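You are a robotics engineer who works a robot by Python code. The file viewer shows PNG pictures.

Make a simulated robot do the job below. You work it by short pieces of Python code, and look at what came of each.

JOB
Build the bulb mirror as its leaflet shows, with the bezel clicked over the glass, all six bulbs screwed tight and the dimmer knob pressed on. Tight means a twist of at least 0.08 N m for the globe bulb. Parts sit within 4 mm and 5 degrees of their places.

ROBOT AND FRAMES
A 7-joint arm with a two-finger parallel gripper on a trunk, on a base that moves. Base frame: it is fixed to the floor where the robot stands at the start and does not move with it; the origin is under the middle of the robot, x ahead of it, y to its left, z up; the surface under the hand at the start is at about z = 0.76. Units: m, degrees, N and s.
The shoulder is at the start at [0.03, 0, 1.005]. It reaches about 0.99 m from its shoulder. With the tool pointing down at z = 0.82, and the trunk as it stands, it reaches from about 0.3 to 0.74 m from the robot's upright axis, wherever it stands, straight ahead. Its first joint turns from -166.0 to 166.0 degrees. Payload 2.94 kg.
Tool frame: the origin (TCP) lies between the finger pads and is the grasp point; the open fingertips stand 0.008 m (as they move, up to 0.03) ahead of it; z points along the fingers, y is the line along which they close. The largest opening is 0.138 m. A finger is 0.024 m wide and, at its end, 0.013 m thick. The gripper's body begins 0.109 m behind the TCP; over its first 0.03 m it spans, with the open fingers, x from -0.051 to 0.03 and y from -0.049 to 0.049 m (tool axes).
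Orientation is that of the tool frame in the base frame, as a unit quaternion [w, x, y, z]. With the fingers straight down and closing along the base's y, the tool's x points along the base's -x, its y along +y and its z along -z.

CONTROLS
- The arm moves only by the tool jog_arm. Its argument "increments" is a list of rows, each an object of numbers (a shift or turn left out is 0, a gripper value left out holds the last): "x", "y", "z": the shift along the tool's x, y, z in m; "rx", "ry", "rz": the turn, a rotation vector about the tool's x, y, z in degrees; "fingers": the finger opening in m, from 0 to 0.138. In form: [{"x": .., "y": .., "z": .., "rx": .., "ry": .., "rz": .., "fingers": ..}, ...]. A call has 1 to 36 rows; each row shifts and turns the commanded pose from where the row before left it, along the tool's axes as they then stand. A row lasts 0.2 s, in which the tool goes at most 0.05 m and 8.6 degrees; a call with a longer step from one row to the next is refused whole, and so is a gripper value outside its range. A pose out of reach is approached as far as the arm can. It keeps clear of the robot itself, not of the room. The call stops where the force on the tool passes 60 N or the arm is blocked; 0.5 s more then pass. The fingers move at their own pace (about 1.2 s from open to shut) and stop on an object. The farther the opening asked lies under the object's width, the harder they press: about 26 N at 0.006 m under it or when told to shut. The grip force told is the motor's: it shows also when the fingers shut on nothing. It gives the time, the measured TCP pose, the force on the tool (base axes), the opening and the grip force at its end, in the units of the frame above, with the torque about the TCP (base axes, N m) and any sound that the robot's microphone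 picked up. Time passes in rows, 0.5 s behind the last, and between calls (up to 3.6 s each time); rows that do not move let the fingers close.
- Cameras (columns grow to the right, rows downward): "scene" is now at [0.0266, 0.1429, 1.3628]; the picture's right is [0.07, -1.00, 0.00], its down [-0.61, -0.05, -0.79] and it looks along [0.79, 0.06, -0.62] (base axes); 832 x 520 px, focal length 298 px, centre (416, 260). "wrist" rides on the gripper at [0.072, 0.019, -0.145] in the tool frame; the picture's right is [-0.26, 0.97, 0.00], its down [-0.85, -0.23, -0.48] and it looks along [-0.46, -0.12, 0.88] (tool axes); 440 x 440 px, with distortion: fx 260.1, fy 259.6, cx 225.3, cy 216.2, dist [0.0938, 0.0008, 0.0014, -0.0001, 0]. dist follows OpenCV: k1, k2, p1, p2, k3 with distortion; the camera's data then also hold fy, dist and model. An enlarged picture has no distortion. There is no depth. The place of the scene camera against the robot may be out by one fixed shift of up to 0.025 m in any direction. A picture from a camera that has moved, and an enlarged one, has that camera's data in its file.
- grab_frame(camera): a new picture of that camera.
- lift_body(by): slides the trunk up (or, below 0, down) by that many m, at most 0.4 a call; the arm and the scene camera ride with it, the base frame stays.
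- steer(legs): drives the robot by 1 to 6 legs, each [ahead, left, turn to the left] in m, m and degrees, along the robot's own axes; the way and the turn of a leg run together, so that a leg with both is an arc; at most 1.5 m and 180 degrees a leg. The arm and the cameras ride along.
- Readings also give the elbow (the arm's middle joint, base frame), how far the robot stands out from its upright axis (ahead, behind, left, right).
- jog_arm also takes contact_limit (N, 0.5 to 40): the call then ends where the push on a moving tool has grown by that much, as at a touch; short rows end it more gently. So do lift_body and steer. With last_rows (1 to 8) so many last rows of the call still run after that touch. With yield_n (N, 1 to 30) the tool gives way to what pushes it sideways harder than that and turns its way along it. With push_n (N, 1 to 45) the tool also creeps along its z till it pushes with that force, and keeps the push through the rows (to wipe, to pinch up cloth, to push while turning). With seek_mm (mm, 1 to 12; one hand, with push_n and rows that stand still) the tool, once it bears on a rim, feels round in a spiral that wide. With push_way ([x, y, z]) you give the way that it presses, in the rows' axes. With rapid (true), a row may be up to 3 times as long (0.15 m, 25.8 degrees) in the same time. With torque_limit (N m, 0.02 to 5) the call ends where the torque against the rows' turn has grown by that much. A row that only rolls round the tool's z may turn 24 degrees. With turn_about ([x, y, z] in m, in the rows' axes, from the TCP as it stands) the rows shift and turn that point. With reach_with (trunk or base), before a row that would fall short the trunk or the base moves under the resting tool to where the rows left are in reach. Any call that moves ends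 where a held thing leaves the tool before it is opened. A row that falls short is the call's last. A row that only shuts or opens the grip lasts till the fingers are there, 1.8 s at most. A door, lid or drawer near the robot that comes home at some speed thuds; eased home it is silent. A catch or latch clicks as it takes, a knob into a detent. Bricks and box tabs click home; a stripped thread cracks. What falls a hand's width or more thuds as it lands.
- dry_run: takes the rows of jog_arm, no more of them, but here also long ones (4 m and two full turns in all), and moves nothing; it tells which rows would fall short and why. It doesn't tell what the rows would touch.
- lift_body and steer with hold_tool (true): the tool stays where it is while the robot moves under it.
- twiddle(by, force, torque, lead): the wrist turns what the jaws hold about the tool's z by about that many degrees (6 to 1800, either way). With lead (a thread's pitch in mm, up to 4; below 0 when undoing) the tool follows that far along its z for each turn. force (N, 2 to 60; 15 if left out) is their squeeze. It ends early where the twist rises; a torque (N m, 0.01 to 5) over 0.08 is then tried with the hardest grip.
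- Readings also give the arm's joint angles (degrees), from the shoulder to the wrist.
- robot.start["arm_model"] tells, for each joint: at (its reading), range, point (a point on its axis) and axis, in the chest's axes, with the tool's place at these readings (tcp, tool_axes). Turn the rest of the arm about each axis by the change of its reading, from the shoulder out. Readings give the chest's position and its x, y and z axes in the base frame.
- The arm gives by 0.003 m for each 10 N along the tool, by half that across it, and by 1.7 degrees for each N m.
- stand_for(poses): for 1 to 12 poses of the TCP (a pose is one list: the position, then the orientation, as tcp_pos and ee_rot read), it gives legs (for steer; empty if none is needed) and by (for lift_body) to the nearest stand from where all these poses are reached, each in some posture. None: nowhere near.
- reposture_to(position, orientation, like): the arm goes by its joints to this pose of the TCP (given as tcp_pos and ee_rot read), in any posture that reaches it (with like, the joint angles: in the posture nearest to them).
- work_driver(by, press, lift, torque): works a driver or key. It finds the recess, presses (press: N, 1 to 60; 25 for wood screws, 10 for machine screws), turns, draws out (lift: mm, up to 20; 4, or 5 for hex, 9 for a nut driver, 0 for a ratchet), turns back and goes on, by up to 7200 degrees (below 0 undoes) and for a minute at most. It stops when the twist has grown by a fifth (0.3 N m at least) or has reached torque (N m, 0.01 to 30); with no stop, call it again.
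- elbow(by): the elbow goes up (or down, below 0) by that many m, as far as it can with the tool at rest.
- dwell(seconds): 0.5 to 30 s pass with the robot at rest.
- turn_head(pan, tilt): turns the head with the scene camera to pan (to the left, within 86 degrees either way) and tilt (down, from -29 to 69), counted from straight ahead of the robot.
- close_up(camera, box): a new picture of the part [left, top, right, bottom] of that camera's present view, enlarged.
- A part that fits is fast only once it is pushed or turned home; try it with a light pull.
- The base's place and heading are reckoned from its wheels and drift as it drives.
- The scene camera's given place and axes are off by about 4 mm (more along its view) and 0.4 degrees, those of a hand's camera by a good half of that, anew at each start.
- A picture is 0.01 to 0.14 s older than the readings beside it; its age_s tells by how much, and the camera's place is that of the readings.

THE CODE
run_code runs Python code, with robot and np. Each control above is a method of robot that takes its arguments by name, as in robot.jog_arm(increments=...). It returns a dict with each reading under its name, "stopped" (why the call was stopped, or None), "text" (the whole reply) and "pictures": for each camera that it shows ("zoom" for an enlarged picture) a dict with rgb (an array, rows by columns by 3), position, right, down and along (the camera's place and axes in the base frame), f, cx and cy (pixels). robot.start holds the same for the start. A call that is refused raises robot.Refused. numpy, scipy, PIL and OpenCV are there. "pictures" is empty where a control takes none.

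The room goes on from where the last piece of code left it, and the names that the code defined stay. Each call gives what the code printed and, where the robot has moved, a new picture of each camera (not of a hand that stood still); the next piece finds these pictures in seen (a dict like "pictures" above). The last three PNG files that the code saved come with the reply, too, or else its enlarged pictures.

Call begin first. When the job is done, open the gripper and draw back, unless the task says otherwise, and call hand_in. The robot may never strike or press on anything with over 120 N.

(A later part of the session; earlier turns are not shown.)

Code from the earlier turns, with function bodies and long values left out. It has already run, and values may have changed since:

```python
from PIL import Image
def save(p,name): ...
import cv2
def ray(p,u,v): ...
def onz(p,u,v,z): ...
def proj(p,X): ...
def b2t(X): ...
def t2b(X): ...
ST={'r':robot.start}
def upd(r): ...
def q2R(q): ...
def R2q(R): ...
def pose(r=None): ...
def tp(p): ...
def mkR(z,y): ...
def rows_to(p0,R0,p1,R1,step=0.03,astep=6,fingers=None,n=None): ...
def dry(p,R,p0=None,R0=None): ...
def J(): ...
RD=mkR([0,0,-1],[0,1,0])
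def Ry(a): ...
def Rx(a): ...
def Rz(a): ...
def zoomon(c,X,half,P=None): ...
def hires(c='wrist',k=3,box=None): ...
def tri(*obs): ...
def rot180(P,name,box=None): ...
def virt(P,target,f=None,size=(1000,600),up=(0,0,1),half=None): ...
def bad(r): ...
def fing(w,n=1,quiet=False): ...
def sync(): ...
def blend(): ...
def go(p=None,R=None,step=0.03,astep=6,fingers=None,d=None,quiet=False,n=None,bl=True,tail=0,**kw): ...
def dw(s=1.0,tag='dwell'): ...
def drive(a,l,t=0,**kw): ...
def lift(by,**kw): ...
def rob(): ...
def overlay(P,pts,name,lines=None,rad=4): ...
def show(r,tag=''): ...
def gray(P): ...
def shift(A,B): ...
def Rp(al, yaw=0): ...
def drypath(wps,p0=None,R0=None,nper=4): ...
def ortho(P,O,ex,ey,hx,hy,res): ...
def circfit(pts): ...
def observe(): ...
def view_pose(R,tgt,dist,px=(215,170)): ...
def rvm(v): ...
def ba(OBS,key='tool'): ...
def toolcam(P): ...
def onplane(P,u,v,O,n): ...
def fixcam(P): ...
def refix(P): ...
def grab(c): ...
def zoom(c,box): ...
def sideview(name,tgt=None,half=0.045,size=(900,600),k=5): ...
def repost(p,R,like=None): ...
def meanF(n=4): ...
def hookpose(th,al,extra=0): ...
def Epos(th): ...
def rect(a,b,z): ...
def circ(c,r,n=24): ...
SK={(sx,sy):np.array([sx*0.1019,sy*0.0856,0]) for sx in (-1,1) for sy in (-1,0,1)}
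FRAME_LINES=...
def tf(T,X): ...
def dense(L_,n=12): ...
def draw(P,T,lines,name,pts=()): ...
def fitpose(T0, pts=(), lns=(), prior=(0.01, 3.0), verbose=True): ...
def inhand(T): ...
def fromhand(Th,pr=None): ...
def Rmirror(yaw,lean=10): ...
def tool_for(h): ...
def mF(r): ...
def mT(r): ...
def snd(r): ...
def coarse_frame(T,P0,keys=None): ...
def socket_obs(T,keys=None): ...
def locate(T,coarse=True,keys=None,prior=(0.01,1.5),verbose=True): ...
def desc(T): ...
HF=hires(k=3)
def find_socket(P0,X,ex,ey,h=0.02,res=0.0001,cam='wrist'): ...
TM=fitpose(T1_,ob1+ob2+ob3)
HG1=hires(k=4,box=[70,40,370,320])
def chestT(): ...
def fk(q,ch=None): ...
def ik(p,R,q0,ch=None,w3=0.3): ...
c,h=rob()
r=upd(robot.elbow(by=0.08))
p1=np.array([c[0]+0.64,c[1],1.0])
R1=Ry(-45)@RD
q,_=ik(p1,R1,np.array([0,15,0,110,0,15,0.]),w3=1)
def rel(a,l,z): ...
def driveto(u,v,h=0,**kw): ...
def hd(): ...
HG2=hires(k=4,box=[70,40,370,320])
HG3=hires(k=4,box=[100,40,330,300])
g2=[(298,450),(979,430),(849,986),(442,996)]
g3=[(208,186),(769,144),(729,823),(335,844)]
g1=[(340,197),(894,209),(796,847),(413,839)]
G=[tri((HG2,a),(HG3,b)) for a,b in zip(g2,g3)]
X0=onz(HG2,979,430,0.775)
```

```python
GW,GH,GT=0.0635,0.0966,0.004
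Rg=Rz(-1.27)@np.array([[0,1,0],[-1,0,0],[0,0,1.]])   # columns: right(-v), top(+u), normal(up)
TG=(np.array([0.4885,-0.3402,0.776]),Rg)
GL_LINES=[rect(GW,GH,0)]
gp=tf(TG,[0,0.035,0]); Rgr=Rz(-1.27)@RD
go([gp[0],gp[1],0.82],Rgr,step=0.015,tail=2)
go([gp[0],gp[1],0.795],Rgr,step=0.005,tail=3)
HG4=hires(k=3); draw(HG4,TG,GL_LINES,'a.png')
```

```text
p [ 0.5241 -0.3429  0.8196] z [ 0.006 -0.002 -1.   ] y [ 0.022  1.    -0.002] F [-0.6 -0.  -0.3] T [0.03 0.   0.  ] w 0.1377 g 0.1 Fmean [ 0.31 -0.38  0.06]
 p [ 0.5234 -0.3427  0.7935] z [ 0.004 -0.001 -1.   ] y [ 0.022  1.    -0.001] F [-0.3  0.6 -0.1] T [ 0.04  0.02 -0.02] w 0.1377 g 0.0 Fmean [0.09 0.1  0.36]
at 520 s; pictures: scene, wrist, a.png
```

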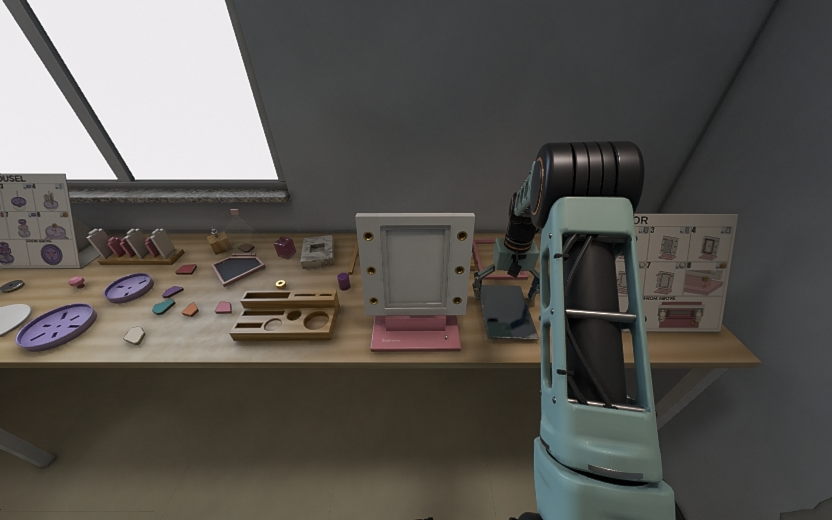

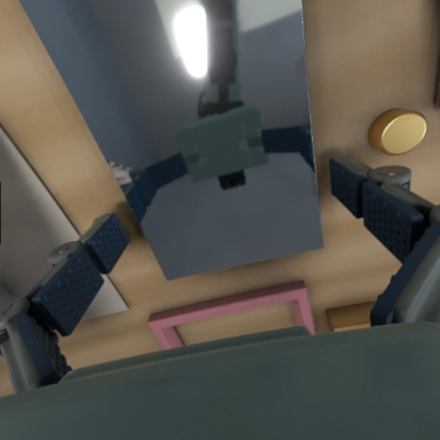

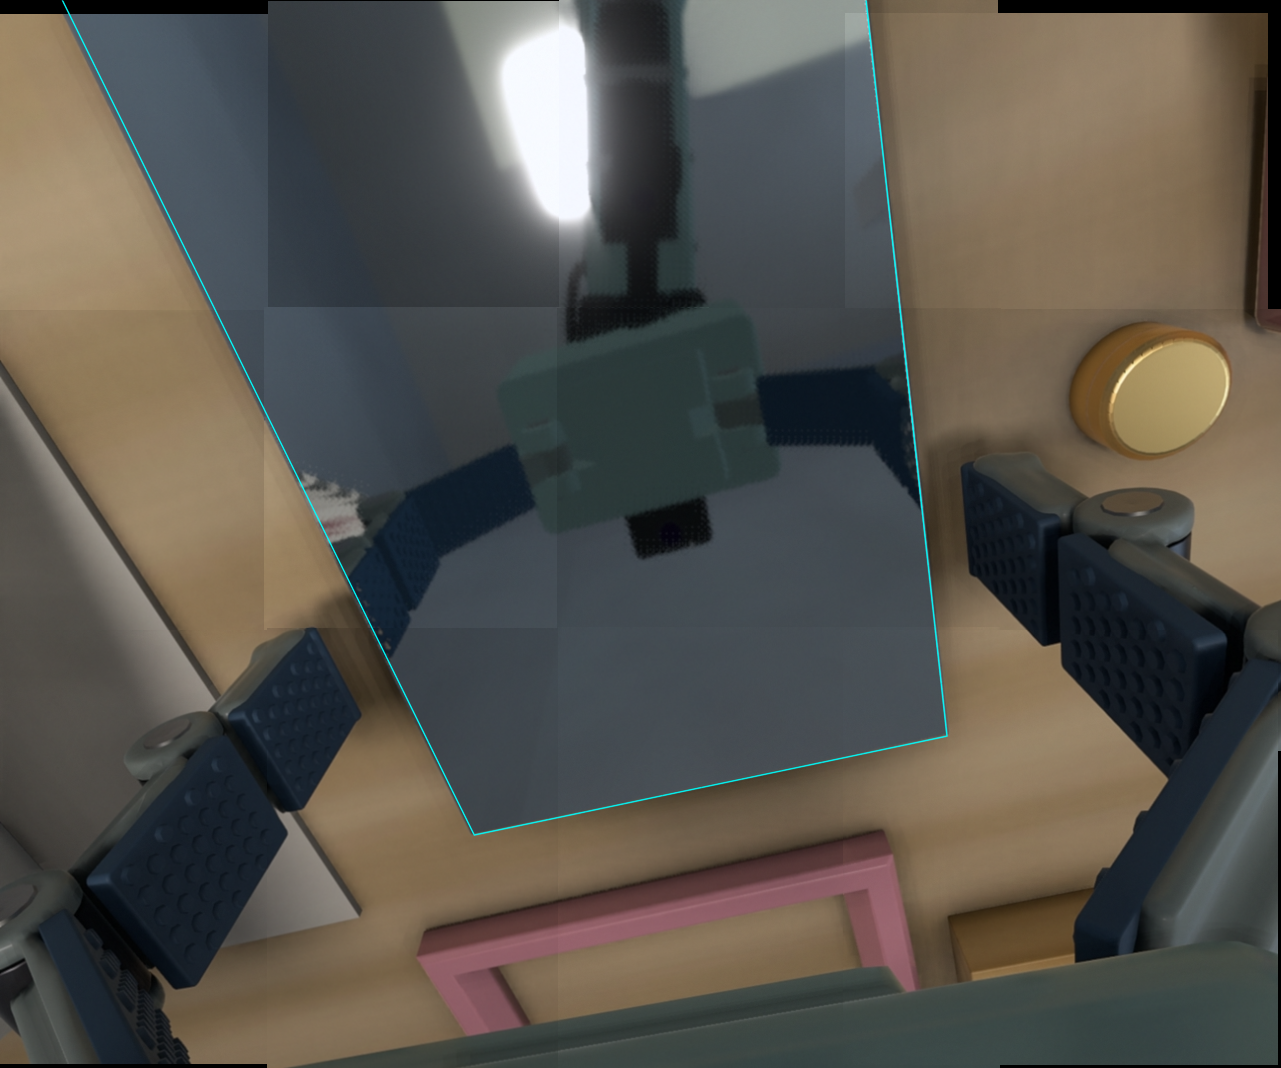

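```python
go([gp[0],gp[1]+0.0003,0.7842],Rgr,step=0.003,tail=3)
for w in (0.131,0.127,0.123,0.119):
    r=fing(w,n=2)
Za=zoom('wrist',[280,130,380,230]); Zb=zoom('wrist',[70,190,170,290]); Image.fromarray(np.hstack([Zb['rgb'],Za['rgb']]).astype(np.uint8)).save('a.png')
```

```text
p [ 0.5243 -0.3401  0.7849] z [-0.005 -0.002 -1.   ] y [ 0.02   1.    -0.003] F [-0.3 -0.2  0.2] T [-0.02  0.03  0.03] w 0.1377 g 0.0 Fmean [-0.18  0.1  -0.14]
 p [ 0.5243 -0.3401  0.7849] z [-0.005 -0.002 -1.   ] y [ 0.02   1.    -0.003] F [ 0.2 -0.7  0.4] T [0.   0.   0.03] w 0.1309 g 0.1 Fmean [-0.12 -0.04 -0.01]
 p [ 0.5243 -0.34    0.7849] z [-0.005 -0.002 -1.   ] y [ 0.02   1.    -0.003] F [ 0.2 -0.2 -0.2] T [ 0.03 -0.02 -0.01] w 0.1267 g 0.0 Fmean [ 0.15 -0.23 -0.16]
 p [ 0.5243 -0.3403  0.7851] z [-0.005 -0.002 -1.   ] y [ 0.02   1.    -0.003] F [-0.   0.3  0.2] T [-0.01 -0.01 -0.01] w 0.1259 g 9.6 Fmean [ 0.09 -0.23  0.47]
 p [ 0.5243 -0.3403  0.7852] z [-0.005 -0.002 -1.   ] y [ 0.02   1.    -0.003] F [-0.4  0.9  3.1] T [ 0.02  0.04 -0.01] w 0.1259 g 24.9 Fmean [-0.11  0.11  2.05]
at 526 s; pictures: scene, wrist, a.png
```

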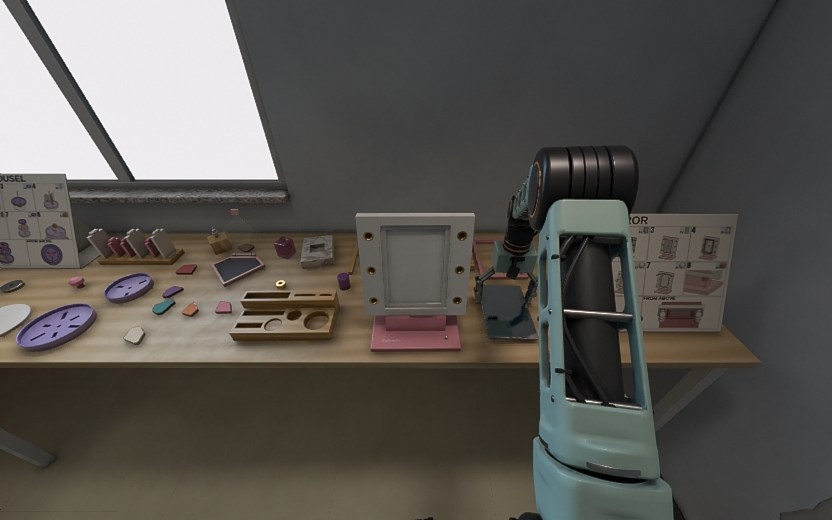

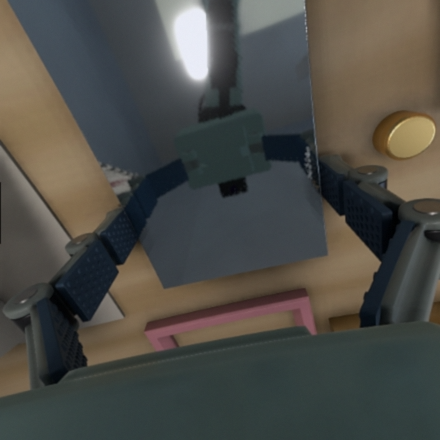

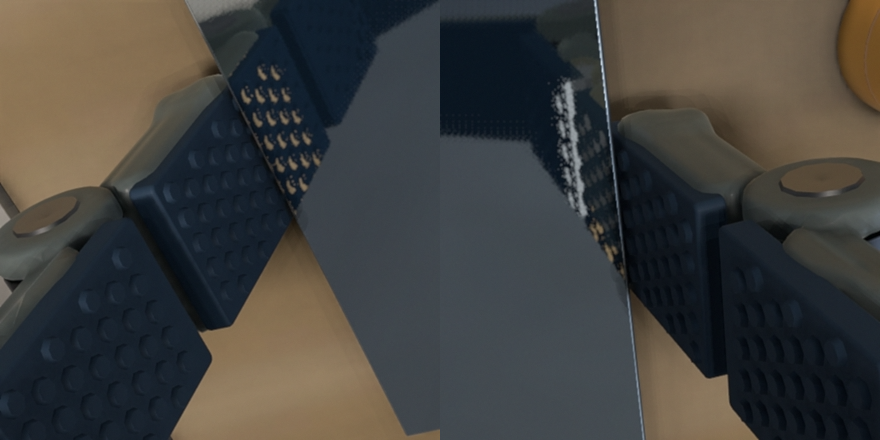

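```python
def glass_inhand(Th0,name=None):
    H=toolcam(hires(k=3)); 
    # edge search along model edges
    g=cv2.GaussianBlur(H['rgb'].astype(np.float32),(0,0),1.0)
    return H
TGh=inhand(TG); print(TGh)
bxg=[[130,240,210,320],[290,210,370,290],[20,0,120,100]]
B0=[zoom('wrist',b) for b in bxg]
go(d=[0,0,0.012],step=0.002,tail=3); dw(4)
B1=[zoom('wrist',b) for b in bxg]
HG5=toolcam(hires(k=3)); draw(HG5,TGh,GL_LINES,'a.png')
```

```text
(array([ 0.0352, -0.0004,  0.0084]), array([[ 0.0006, -1.    ,  0.0013],
       [-1.    , -0.0006, -0.0006],
       [ 0.0006, -0.0013, -1.    ]]))
 p [ 0.5222 -0.3402  0.7959] z [-0.003 -0.001 -1.   ] y [ 0.02   1.    -0.001] F [-0.5 -0.3 -1.8] T [-0.01 -0.04  0.01] w 0.1259 g 24.6 Fmean [ 0.07 -0.2  -2.1 ]
dwell p [ 0.5223 -0.3402  0.796 ] z [-0.003 -0.001 -1.   ] y [ 0.02   1.    -0.001] F [ 0.1  0.2 -1.4] T [ 0.05 -0.09  0.  ] w 0.1259 g 25.0 Fmean [ 0.04 -0.07 -1.92]
at 532 s; pictures: scene, wrist, a.png
```

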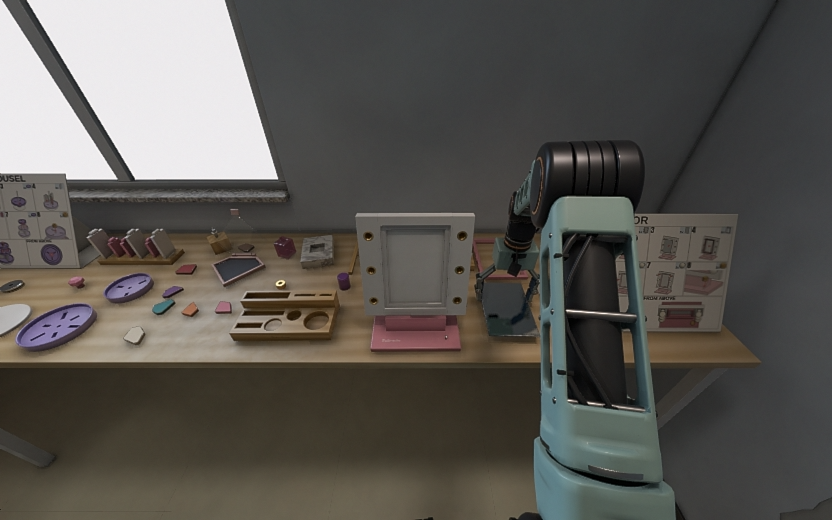

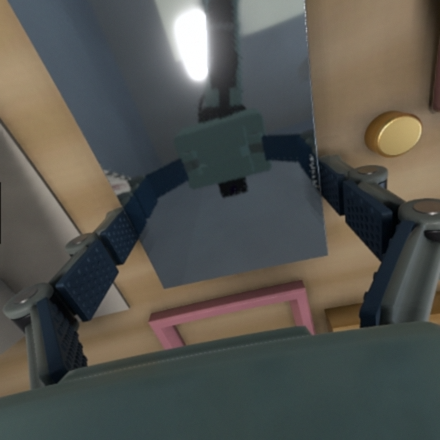

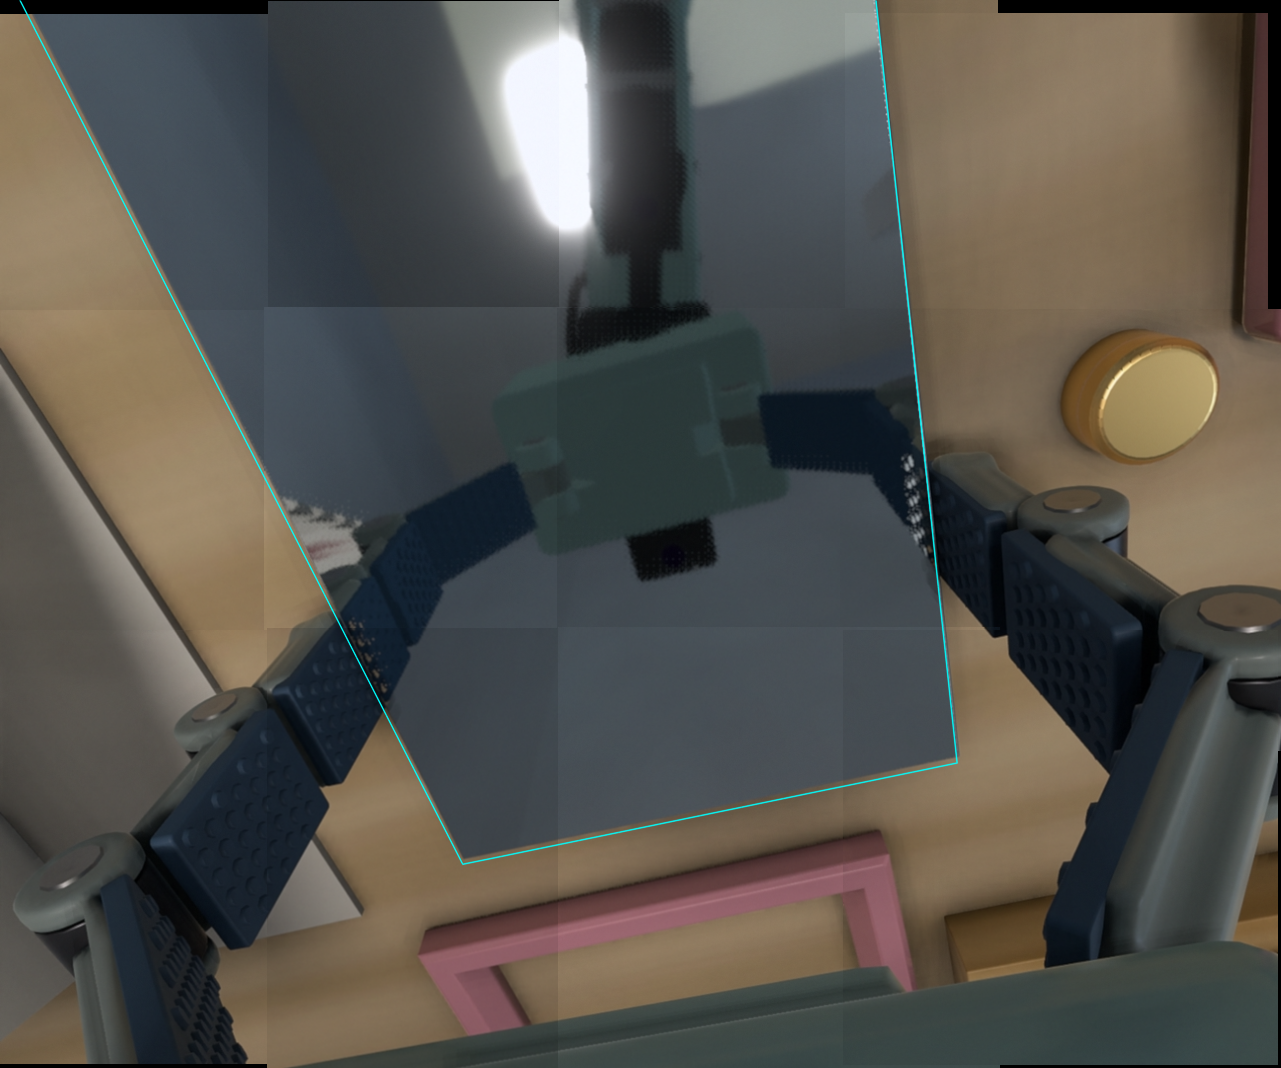

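```python
go([0.50,-0.34,0.86],step=0.012,quiet=True)
go([0.36,-0.33,0.92],step=0.015,quiet=True)
go(rel(0.40,0,0.98),Rz(hd())@RD,step=0.015,quiet=True); J()
driveto(-0.27,-0.097)
go(rel(0.50,0,1.0),Rz(hd())@Ry(-40)@RD,step=0.015,astep=4,quiet=True); J()
go(rel(0.62,0,1.0),Rz(hd())@Ry(-80)@RD,step=0.015,astep=4,tail=2); J()
B2=[zoom('wrist',b) for b in bxg]
T1_,ob1=locate(TM); desc(T1_)
HG6=hires(k=3); im=draw(HG6,T1_,FRAME_LINES,None); HG6d=dict(toolcam(HG6)); HG6d['rgb']=im; draw(HG6d,TGh,GL_LINES,'a.png')
```

```text
joints [-2.7, 2.4, -2.9, 115.8, 0.5, 62.0, -0.3] robot [0.0809, -0.2405, 38.0] trunk [-0.249, 0.204] elbow [-0.0072 -0.2377  1.3868]
robot at (array([-0.266 , -0.0977]), np.float64(0.7999999999999972))
joints [-12.5, -6.0, -12.0, 132.8, -5.1, 12.9, 4.6] robot [-0.1513, -0.2397, 38.4] trunk [-0.249, 0.204] elbow [-0.2429 -0.1056  1.3929]
 p [ 0.3531 -0.0886  1.0012] z [ 0.983  0.016 -0.185] y [-0.015  1.     0.005] F [ 0.5  0.4 -1.9] T [-0.02  0.02 -0.02] w 0.1259 g 24.9 Fmean [ 0.32 -0.34 -1.3 ]
joints [-113.1, -83.9, -88.5, 137.0, -164.5, 69.4, 89.9] robot [-0.1513, -0.2397, 38.4] trunk [-0.249, 0.204] elbow [-0.0631 -0.4108  1.0677]
coarse [0.    0.002 0.   ]
0 sockets
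origin [ 0.4533 -0.0967  0.9464] yaw 0.2 lean 10.22 roll 0.09
at 550 s; pictures: scene, wrist, a.png
```

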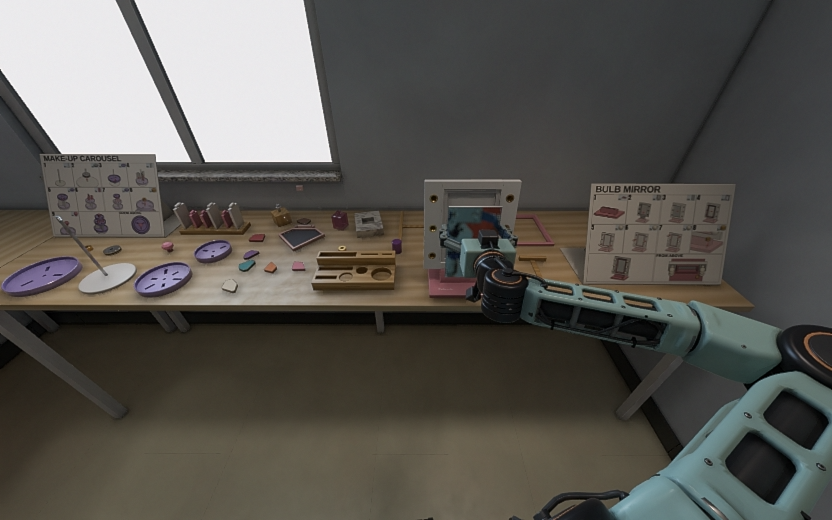

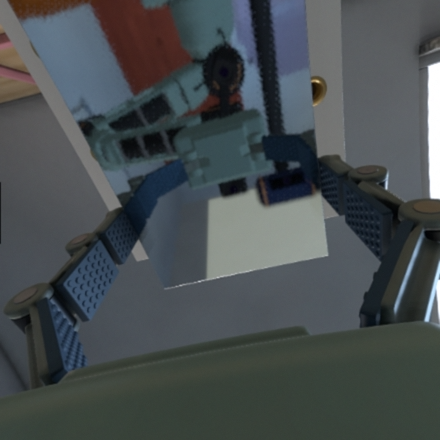

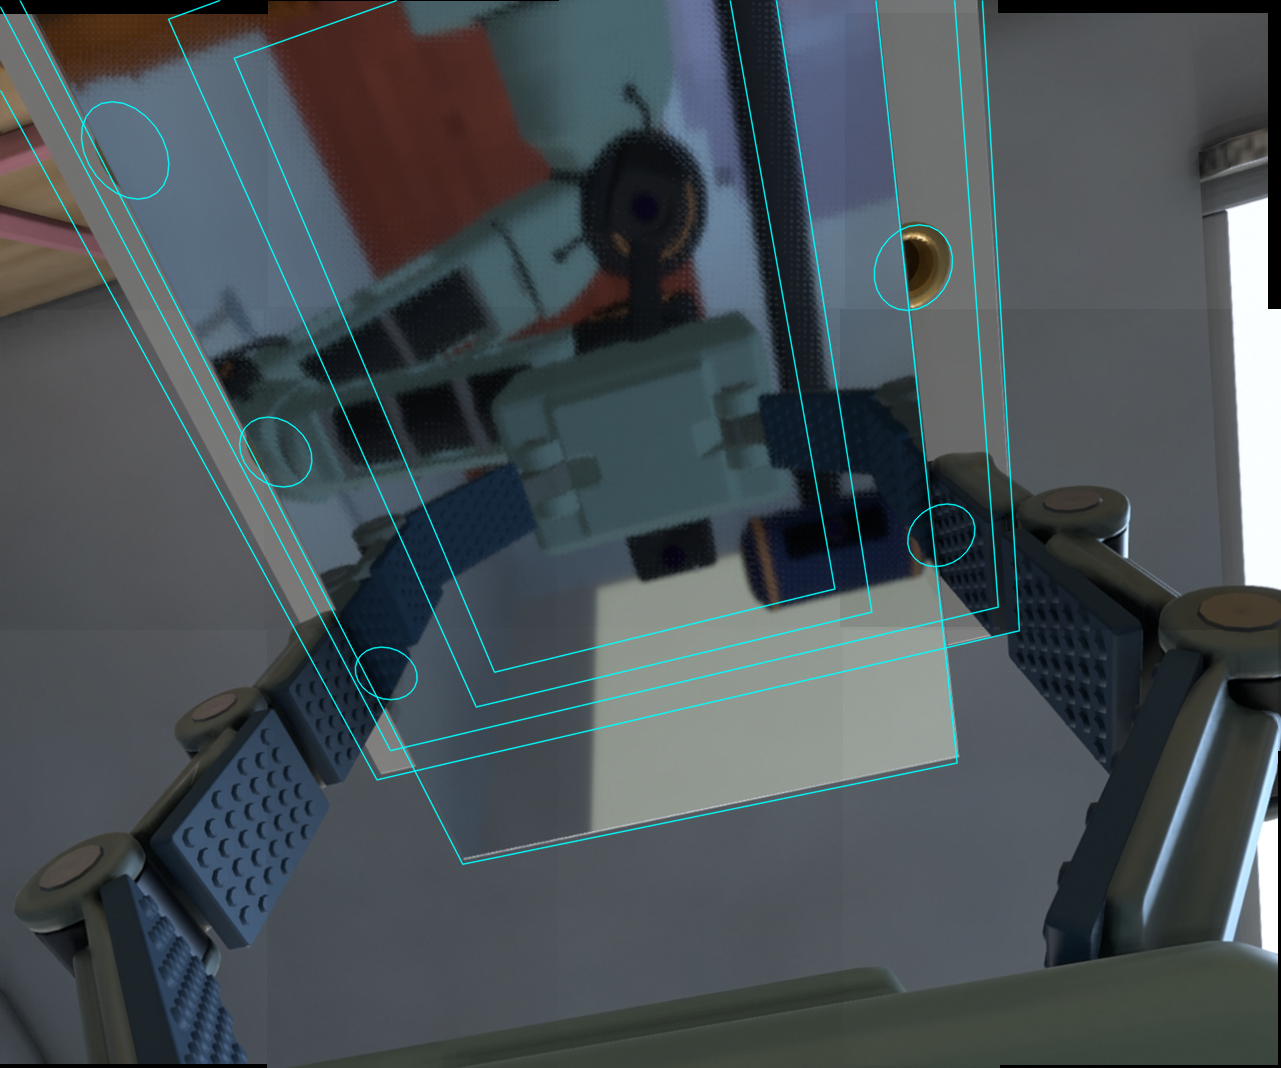

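```python
driveto(-0.47,-0.097)
print(dry(rel(0.64,0,1.0),Rz(hd())@Ry(-45)@RD))
go(rel(0.64,0,1.0),Rz(hd())@Ry(-45)@RD,step=0.015,astep=3,quiet=True); J()
```

```text
robot at (array([-0.4666, -0.1   ]), np.float64(0.6999999999999957))
every row is in reach
joints [-117.7, -60.5, -83.2, 113.6, -100.2, 59.1, 64.8] robot [-0.3043, -0.3624, 38.4] trunk [-0.252, 0.202] elbow [-0.2567 -0.3556  1.2129]
at 555 s; pictures: scene, wrist
```

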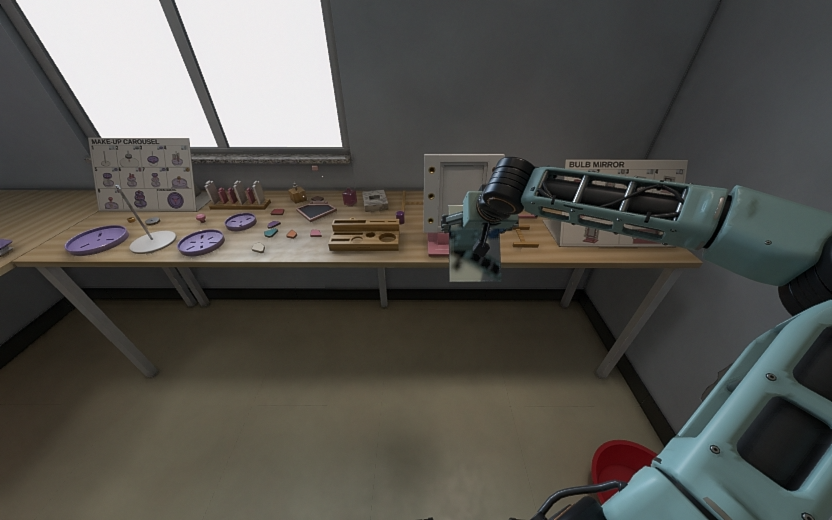

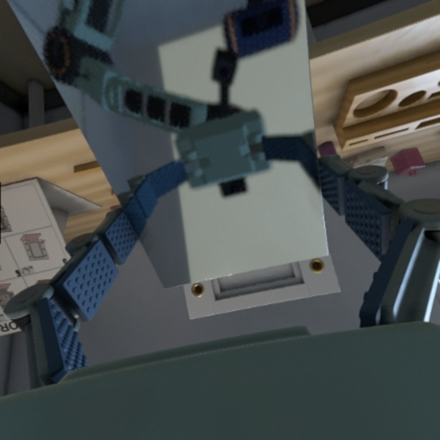

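```python
def jpath(q1,q0=None):
    q0=np.array(ST['r']['joint angles']) if q0 is None else q0
    for s in np.linspace(0,1,7):
        p,R,pts=fk(q0+s*(q1-q0)); print(round(s,2),p.round(3),'z',R[:,2].round(2),'x',R[:,0].round(2),'elbow',pts[3].round(2))
r=upd(robot.elbow(by=0.10)); sync(); show(r); J()
p1=rel(0.60,0,1.0); R1=Rz(hd())@Ry(-35)@RD
q,_=ik(p1,R1,np.array([0,15,0,110,0,15,0.]),w3=1); print(q.round(0)); jpath(q)
```

```text
p [ 0.1729 -0.0931  1.0015] z [ 0.706  0.014 -0.708] y [-0.016  1.     0.005] F [ 0.1 -0.1 -1.6] T [-0.03 -0.06  0.  ] w 0.1259 g 25.2
joints [-118.9, -36.2, -100.8, 113.7, -85.7, 34.2, 66.8] robot [-0.3042, -0.3624, 38.4] trunk [-0.252, 0.202] elbow [-0.2984 -0.2714  1.317 ]
[  0.  11.   0. 111.   1.  23.  -1.]
0.0 [ 0.174 -0.093  1.001] z [ 0.71  0.01 -0.71] x [-0.71 -0.01 -0.71] elbow [-0.3  -0.27  1.32]
0.17 [ 0.152 -0.126  1.099] z [ 0.77 -0.02 -0.64] x [-0.64  0.02 -0.77] elbow [-0.37 -0.26  1.35]
0.33 [ 0.127 -0.129  1.159] z [ 0.8  -0.05 -0.6 ] x [-0.6  -0.02 -0.8 ] elbow [-0.42 -0.22  1.37]
0.5 [ 0.115 -0.114  1.171] z [ 0.79 -0.09 -0.61] x [-0.61 -0.07 -0.79] elbow [-0.44 -0.16  1.39]
0.67 [ 0.119 -0.097  1.137] z [ 0.74 -0.1  -0.66] x [-0.67 -0.11 -0.73] elbow [-0.42 -0.11  1.39]
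0.83 [ 0.13  -0.091  1.073] z [ 0.66 -0.07 -0.75] x [-0.75 -0.09 -0.66] elbow [-0.38 -0.09  1.39]
1.0 [ 0.138 -0.093  1.   ] z [ 0.57  0.01 -0.82] x [-0.82 -0.01 -0.57] elbow [-0.33 -0.1   1.38]
at 556 s; pictures: scene, wrist
```

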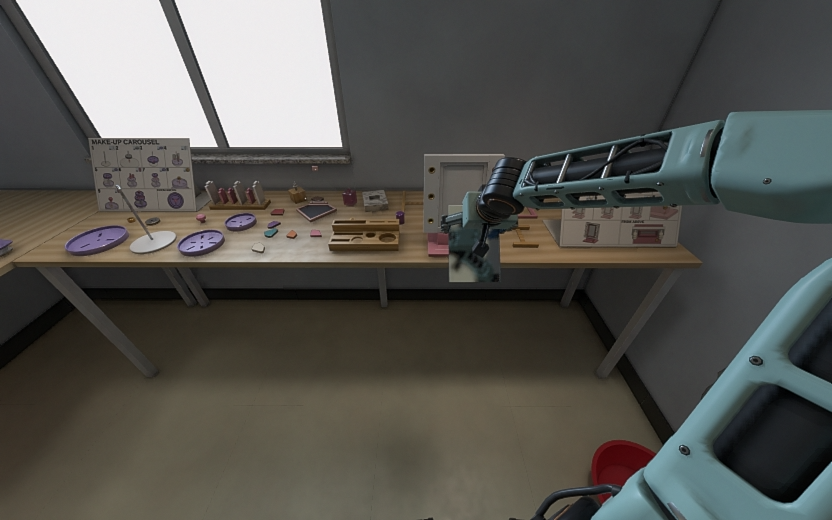

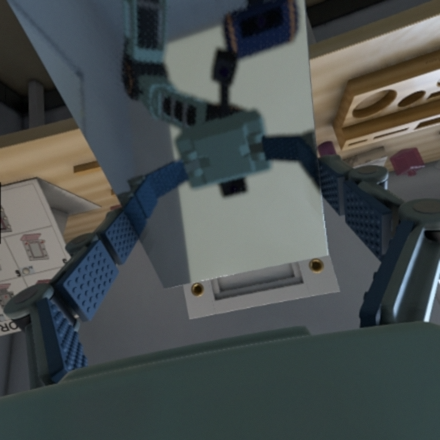

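```python
repost(p1,R1,q)
p2=rel(0.72,0,1.0); R2=Rz(hd())@Ry(-70)@RD
q2,_=ik(p2,R2,np.array([0,20,0,120,0,-30,0.]),w3=1); print(q2.round(0)); jpath(q2)
repost(p2,R2,q2)
HG6=toolcam(hires(k=3)); draw(HG6,TGh,GL_LINES,'a.png')
```

```text
repost p [ 0.1376 -0.0939  1.0001] z [ 0.574  0.01  -0.819] y [-0.016  1.     0.002] F [-0.2  0.8 -1.3] T [ 0.   -0.08 -0.02] w 0.1259 g 24.9
joints [-2.7, 10.7, -3.5, 111.4, 3.2, 22.9, -3.4] robot [-0.3043, -0.3624, 38.4] trunk [-0.252, 0.202] elbow [-0.3329 -0.0924  1.3787]
[  0.  26.   0. 115.  -1. -30.   1.]
0.0 [ 0.137 -0.093  0.999] z [ 0.57  0.01 -0.82] x [-0.82 -0.01 -0.57] elbow [-0.33 -0.09  1.38]
0.17 [ 0.165 -0.095  0.995] z [ 0.65  0.   -0.76] x [-0.76 -0.01 -0.65] elbow [-0.32 -0.09  1.37]
0.33 [ 0.19  -0.096  0.992] z [ 0.73 -0.   -0.69] x [-0.69 -0.01 -0.73] elbow [-0.3  -0.09  1.37]
0.5 [ 0.212 -0.096  0.992] z [ 0.79 -0.   -0.61] x [-0.61 -0.01 -0.79] elbow [-0.29 -0.09  1.36]
0.67 [ 0.231 -0.096  0.993] z [ 0.85 -0.   -0.52] x [-0.52 -0.01 -0.85] elbow [-0.27 -0.09  1.36]
0.83 [ 0.246 -0.094  0.996] z [ 0.9   0.   -0.44] x [-0.44 -0.01 -0.9 ] elbow [-0.26 -0.1   1.35]
1.0 [ 0.258 -0.091  1.   ] z [ 0.94  0.01 -0.34] x [-0.34 -0.   -0.94] elbow [-0.25 -0.1   1.34]
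repost p [ 0.2583 -0.0902  0.9993] z [ 0.937  0.013 -0.349] y [-0.014  1.     0.001] F [-0.3 -0.4 -2.4] T [-0.01 -0.03 -0.02] w 0.1259 g 25.5
joints [1.7, 25.7, 1.7, 114.7, -0.2, -30.1, -0.6] robot [-0.3043, -0.3624, 38.4] trunk [-0.252, 0.202] elbow [-0.251  -0.1011  1.3411]
at 563 s; pictures: scene, wrist, a.png
```

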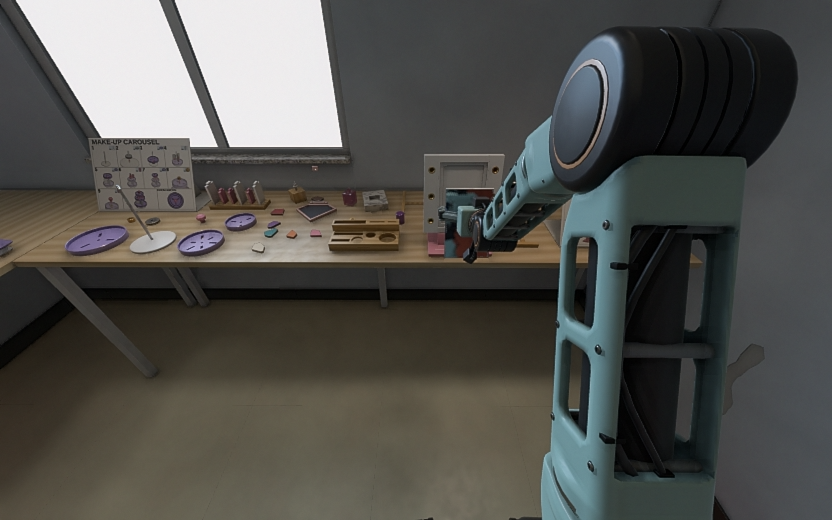

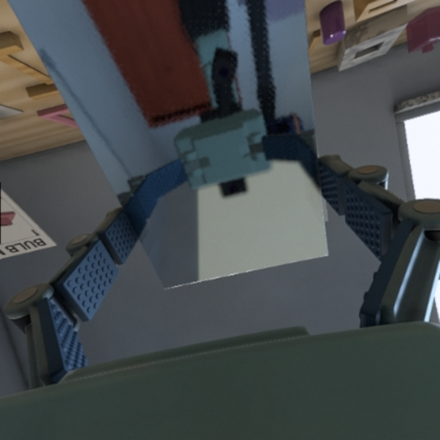

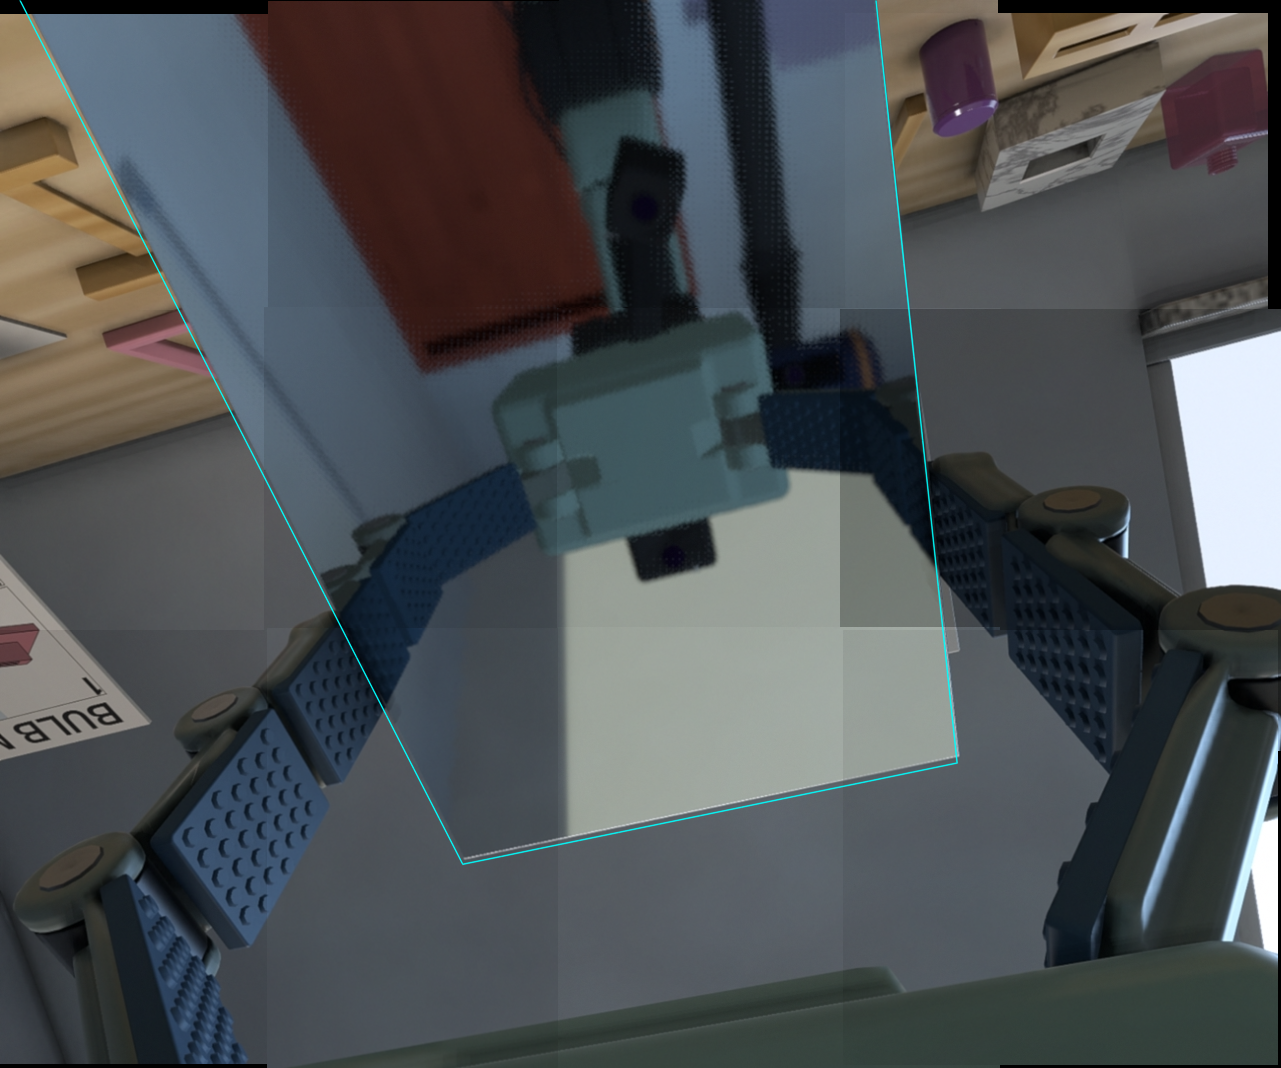

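```python
n_=ray(HG6,645,205)[1]; print('mirror normal in tool',n_)
GLn=([-GW,-1,0],[-GW,1,0]); GRn=([GW,-1,0],[GW,1,0]); GTn=([-1,GH,0],[1,GH,0])
TGh2=fitpose(TGh,[(HG6,(463,859),[GW,GH,0]),(HG6,(958,757),[-GW,GH,0])],[(HG6,(25,0),*GRn),(HG6,(877,0),*GLn),(HG6,(240,415),*GRn),(HG6,(900,220),*GLn)],prior=(0.003,0.3)); print(TGh2)
go(rel(0.66,0,0.99),Rz(hd())@Ry(-76)@RD,step=0.015,astep=3,quiet=True); J()
driveto(-0.32,-0.097)
Rfr=Ry(-78)@RD
go([0.375,-0.097,0.985],Rfr,step=0.01,quiet=True)
go([0.375,-0.02,0.975],Rfr,step=0.012,tail=2); J()
T1_,ob1=locate(TM,keys=[(1,-1),(1,0),(1,1)]); desc(T1_)
HG7=hires(k=2); draw(HG7,T1_,FRAME_LINES,'a.png')
```

```text
mirror normal in tool [ 0.0011 -0.0058  1.    ]
fit: rms 1.26 shift mm [1.  0.5 0.9] +- [0.2 0.1 0.1] rot [-0.05 -0.14 -0.06] +- [0.14 0.11 0.05]
(array([0.0362, 0.0001, 0.0093]), array([[-0.0003, -1.    ,  0.0037],
       [-1.    ,  0.0003, -0.0015],
       [ 0.0015, -0.0037, -1.    ]]))
joints [1.9, 23.4, 1.7, 129.2, -0.5, -48.8, -0.4] robot [-0.3043, -0.3624, 38.4] trunk [-0.252, 0.202] elbow [-0.2614 -0.1011  1.3452]
robot at (array([-0.3223, -0.0951]), np.float64(0.5))
 p [ 0.3735 -0.0213  0.9744] z [ 0.978  0.002 -0.211] y [-0.002  1.     0.001] F [ 0.4 -0.2 -0.9] T [-0.04 -0.03  0.04] w 0.1259 g 25.3 Fmean [ 0.45  0.35 -2.28]
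joints [-7.1, 30.7, 2.9, 121.2, 13.4, -50.5, -7.9] robot [-0.1968, -0.2716, 38.1] trunk [-0.252, 0.201] elbow [-0.0828 -0.061   1.3248]
coarse [-0.002  0.001  0.   ]
1 sockets
fit: rms 0.0 shift mm [ 0.2  0.3 -0.1] +- [7.7 6.5 2.6] rot [0.01 0.   0.01] +- [1.45 1.5  1.48]
origin [ 0.4533 -0.0944  0.9453] yaw 0.21 lean 10.22 roll 0.09
at 570 s; pictures: scene, wrist, a.png
```

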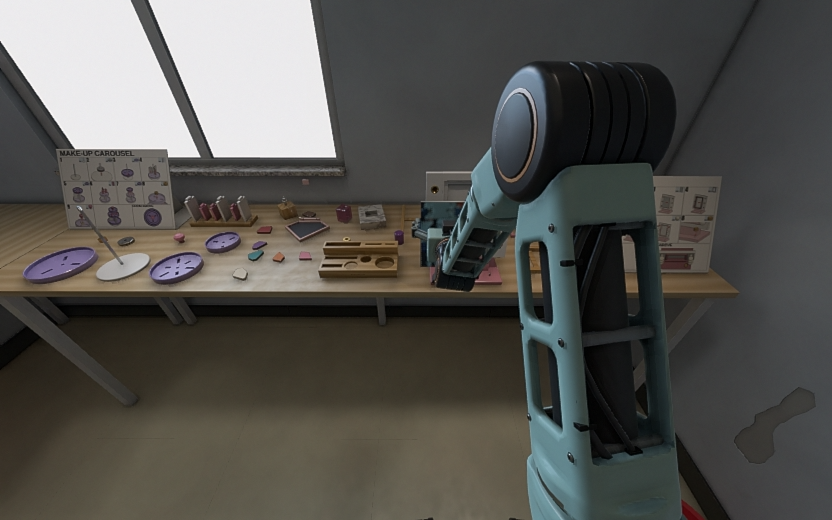

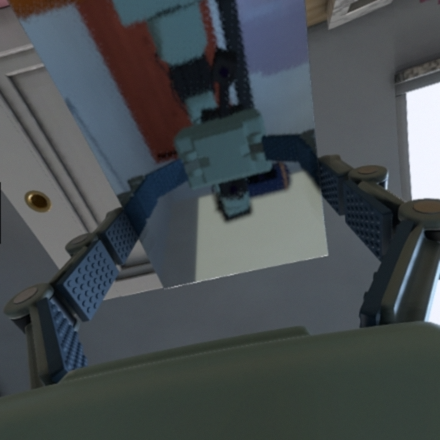

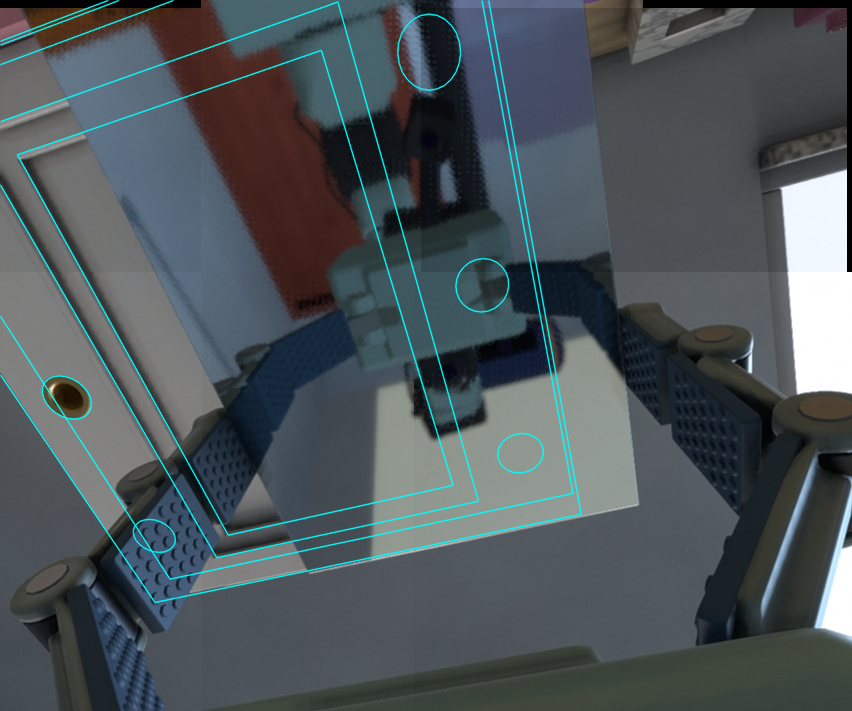

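```python
allob=list(ob1)
for p in ([0.375,-0.06,0.955],[0.375,-0.15,0.975],[0.36,-0.19,0.96],[0.40,-0.097,0.98]):
    go(p,Rfr,step=0.012,tail=3,quiet=True)
    ob=socket_obs(T1_); print(len(ob),[tuple(np.sign(o[2][:2].round(3))) for o in ob]); allob+=ob
TM2=fitpose(TM,allob,prior=(0.01,0.4)); desc(TM2)
HG7=hires(k=3); draw(HG7,TM2,FRAME_LINES,'a.png')
```

```text
2 [(np.float64(1.0), np.float64(-1.0)), (np.float64(1.0), np.float64(0.0))]
1 [(np.float64(-1.0), np.float64(0.0))]
0 []
1 [(np.float64(-1.0), np.float64(0.0))]
fit: rms 1.94 shift mm [ 3.5 -0.7  1.2] +- [0.2 0.2 0.1] rot [-0.21 -0.39  0.17] +- [0.04 0.19 0.24]
origin [ 0.4564 -0.0974  0.9456] yaw 0.32 lean 9.83 roll 0.31
at 578 s; pictures: scene, wrist, a.png
```

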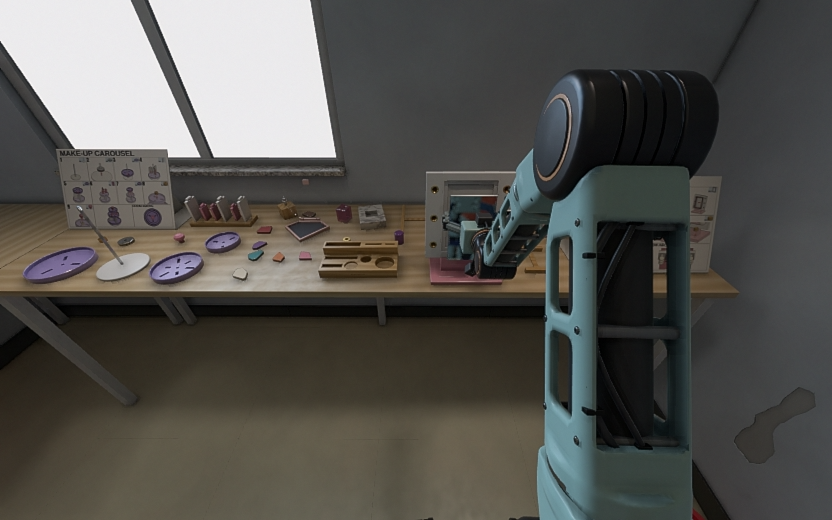

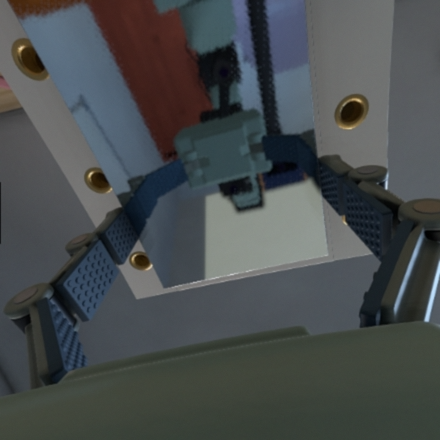

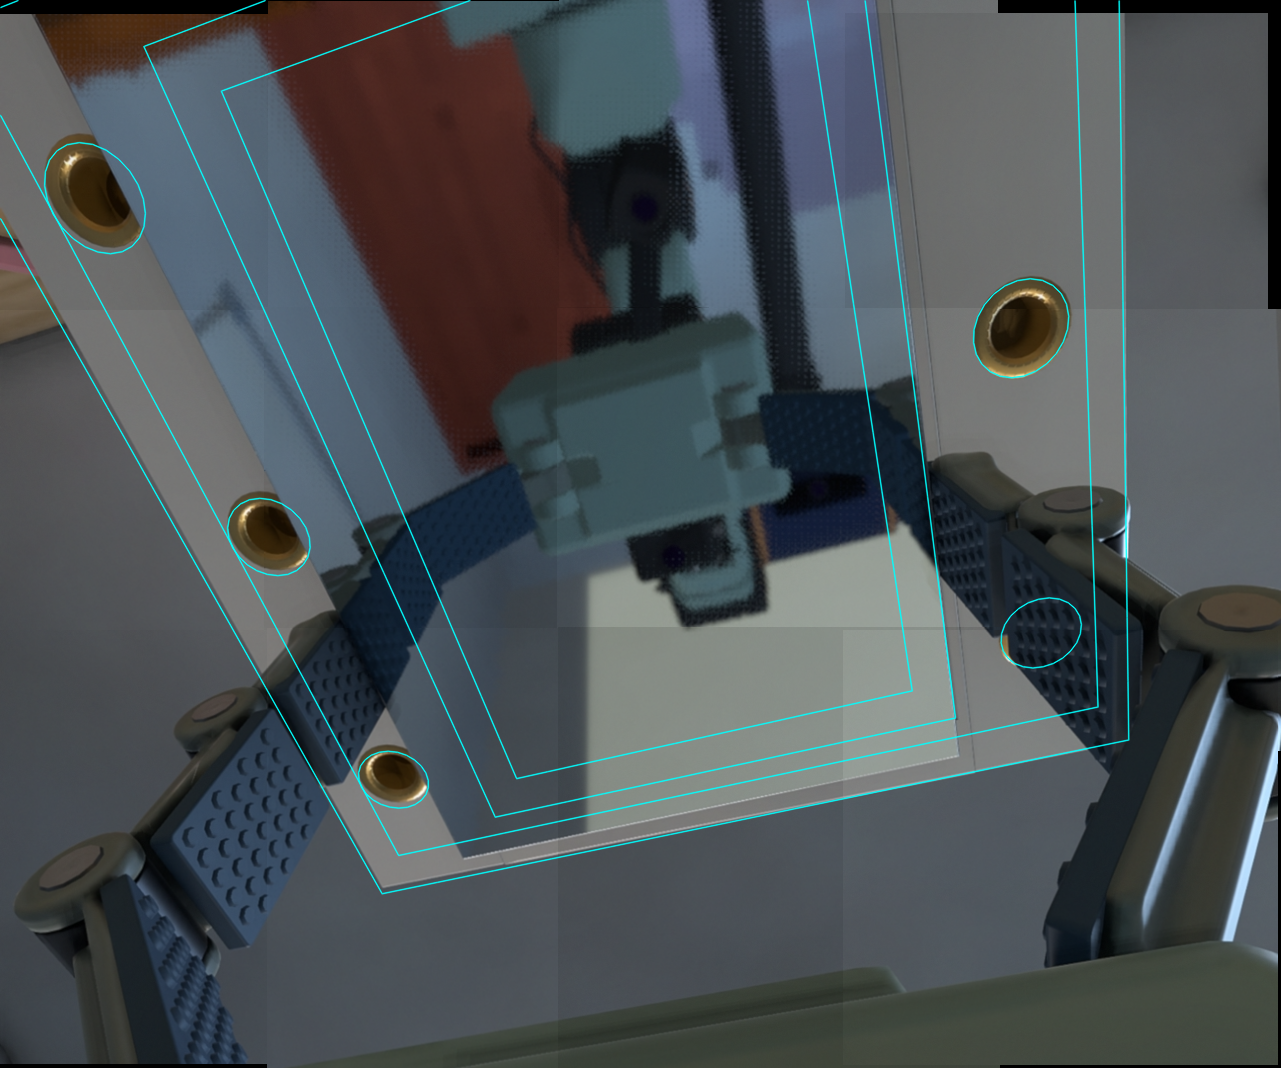

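```python
import matplotlib; matplotlib.use('Agg'); import matplotlib.pyplot as plt
Tf=fitpose(TM,[(HF,(355,460),SK[1,-1]),(HF,(947,427),SK[-1,-1]),(HF,(969,680),SK[-1,0]),(HF,(353,972),SK[1,1]),(HF,(993,953),SK[-1,1])],prior=(0.01,0.5))
cam=Tf[1].T@(HF['position']-Tf[0]); print('camera in frame coords',cam)
im=ortho(HF,Tf[0],Tf[1][:,0],Tf[1][:,1],0.135,0.135,0.0001).astype(float).mean(2)
xs=np.arange(-0.135,0.135,0.0001)[:im.shape[1]]*1000
px=im[1350-500:1350-300].mean(0); py=im[:,1350+200:1350+500].mean(1)
fig,ax=plt.subplots(2,2,figsize=(12,7))
for a,(pr,lo,hi) in zip(ax.flat,((px,-82,-58),(px,58,82),(py,-112,-92),(py,90,112))):
    m=(xs>lo)&(xs<hi); a.plot(xs[m],pr[m]); a.set_xticks(np.arange(lo,hi+1,2)); a.grid()
plt.tight_layout(); plt.savefig('a.png',dpi=80); plt.close()
```

```text
Traceback (most recent call last):
  File "code94", line 2, in <module>
    import matplotlib; matplotlib.use('Agg'); import matplotlib.pyplot as plt
    ^^^^^^^^^^^^^^^^^
ModuleNotFoundError: No module named 'matplotlib'
at 578 s; pictures: none, as the robot has not moved
```

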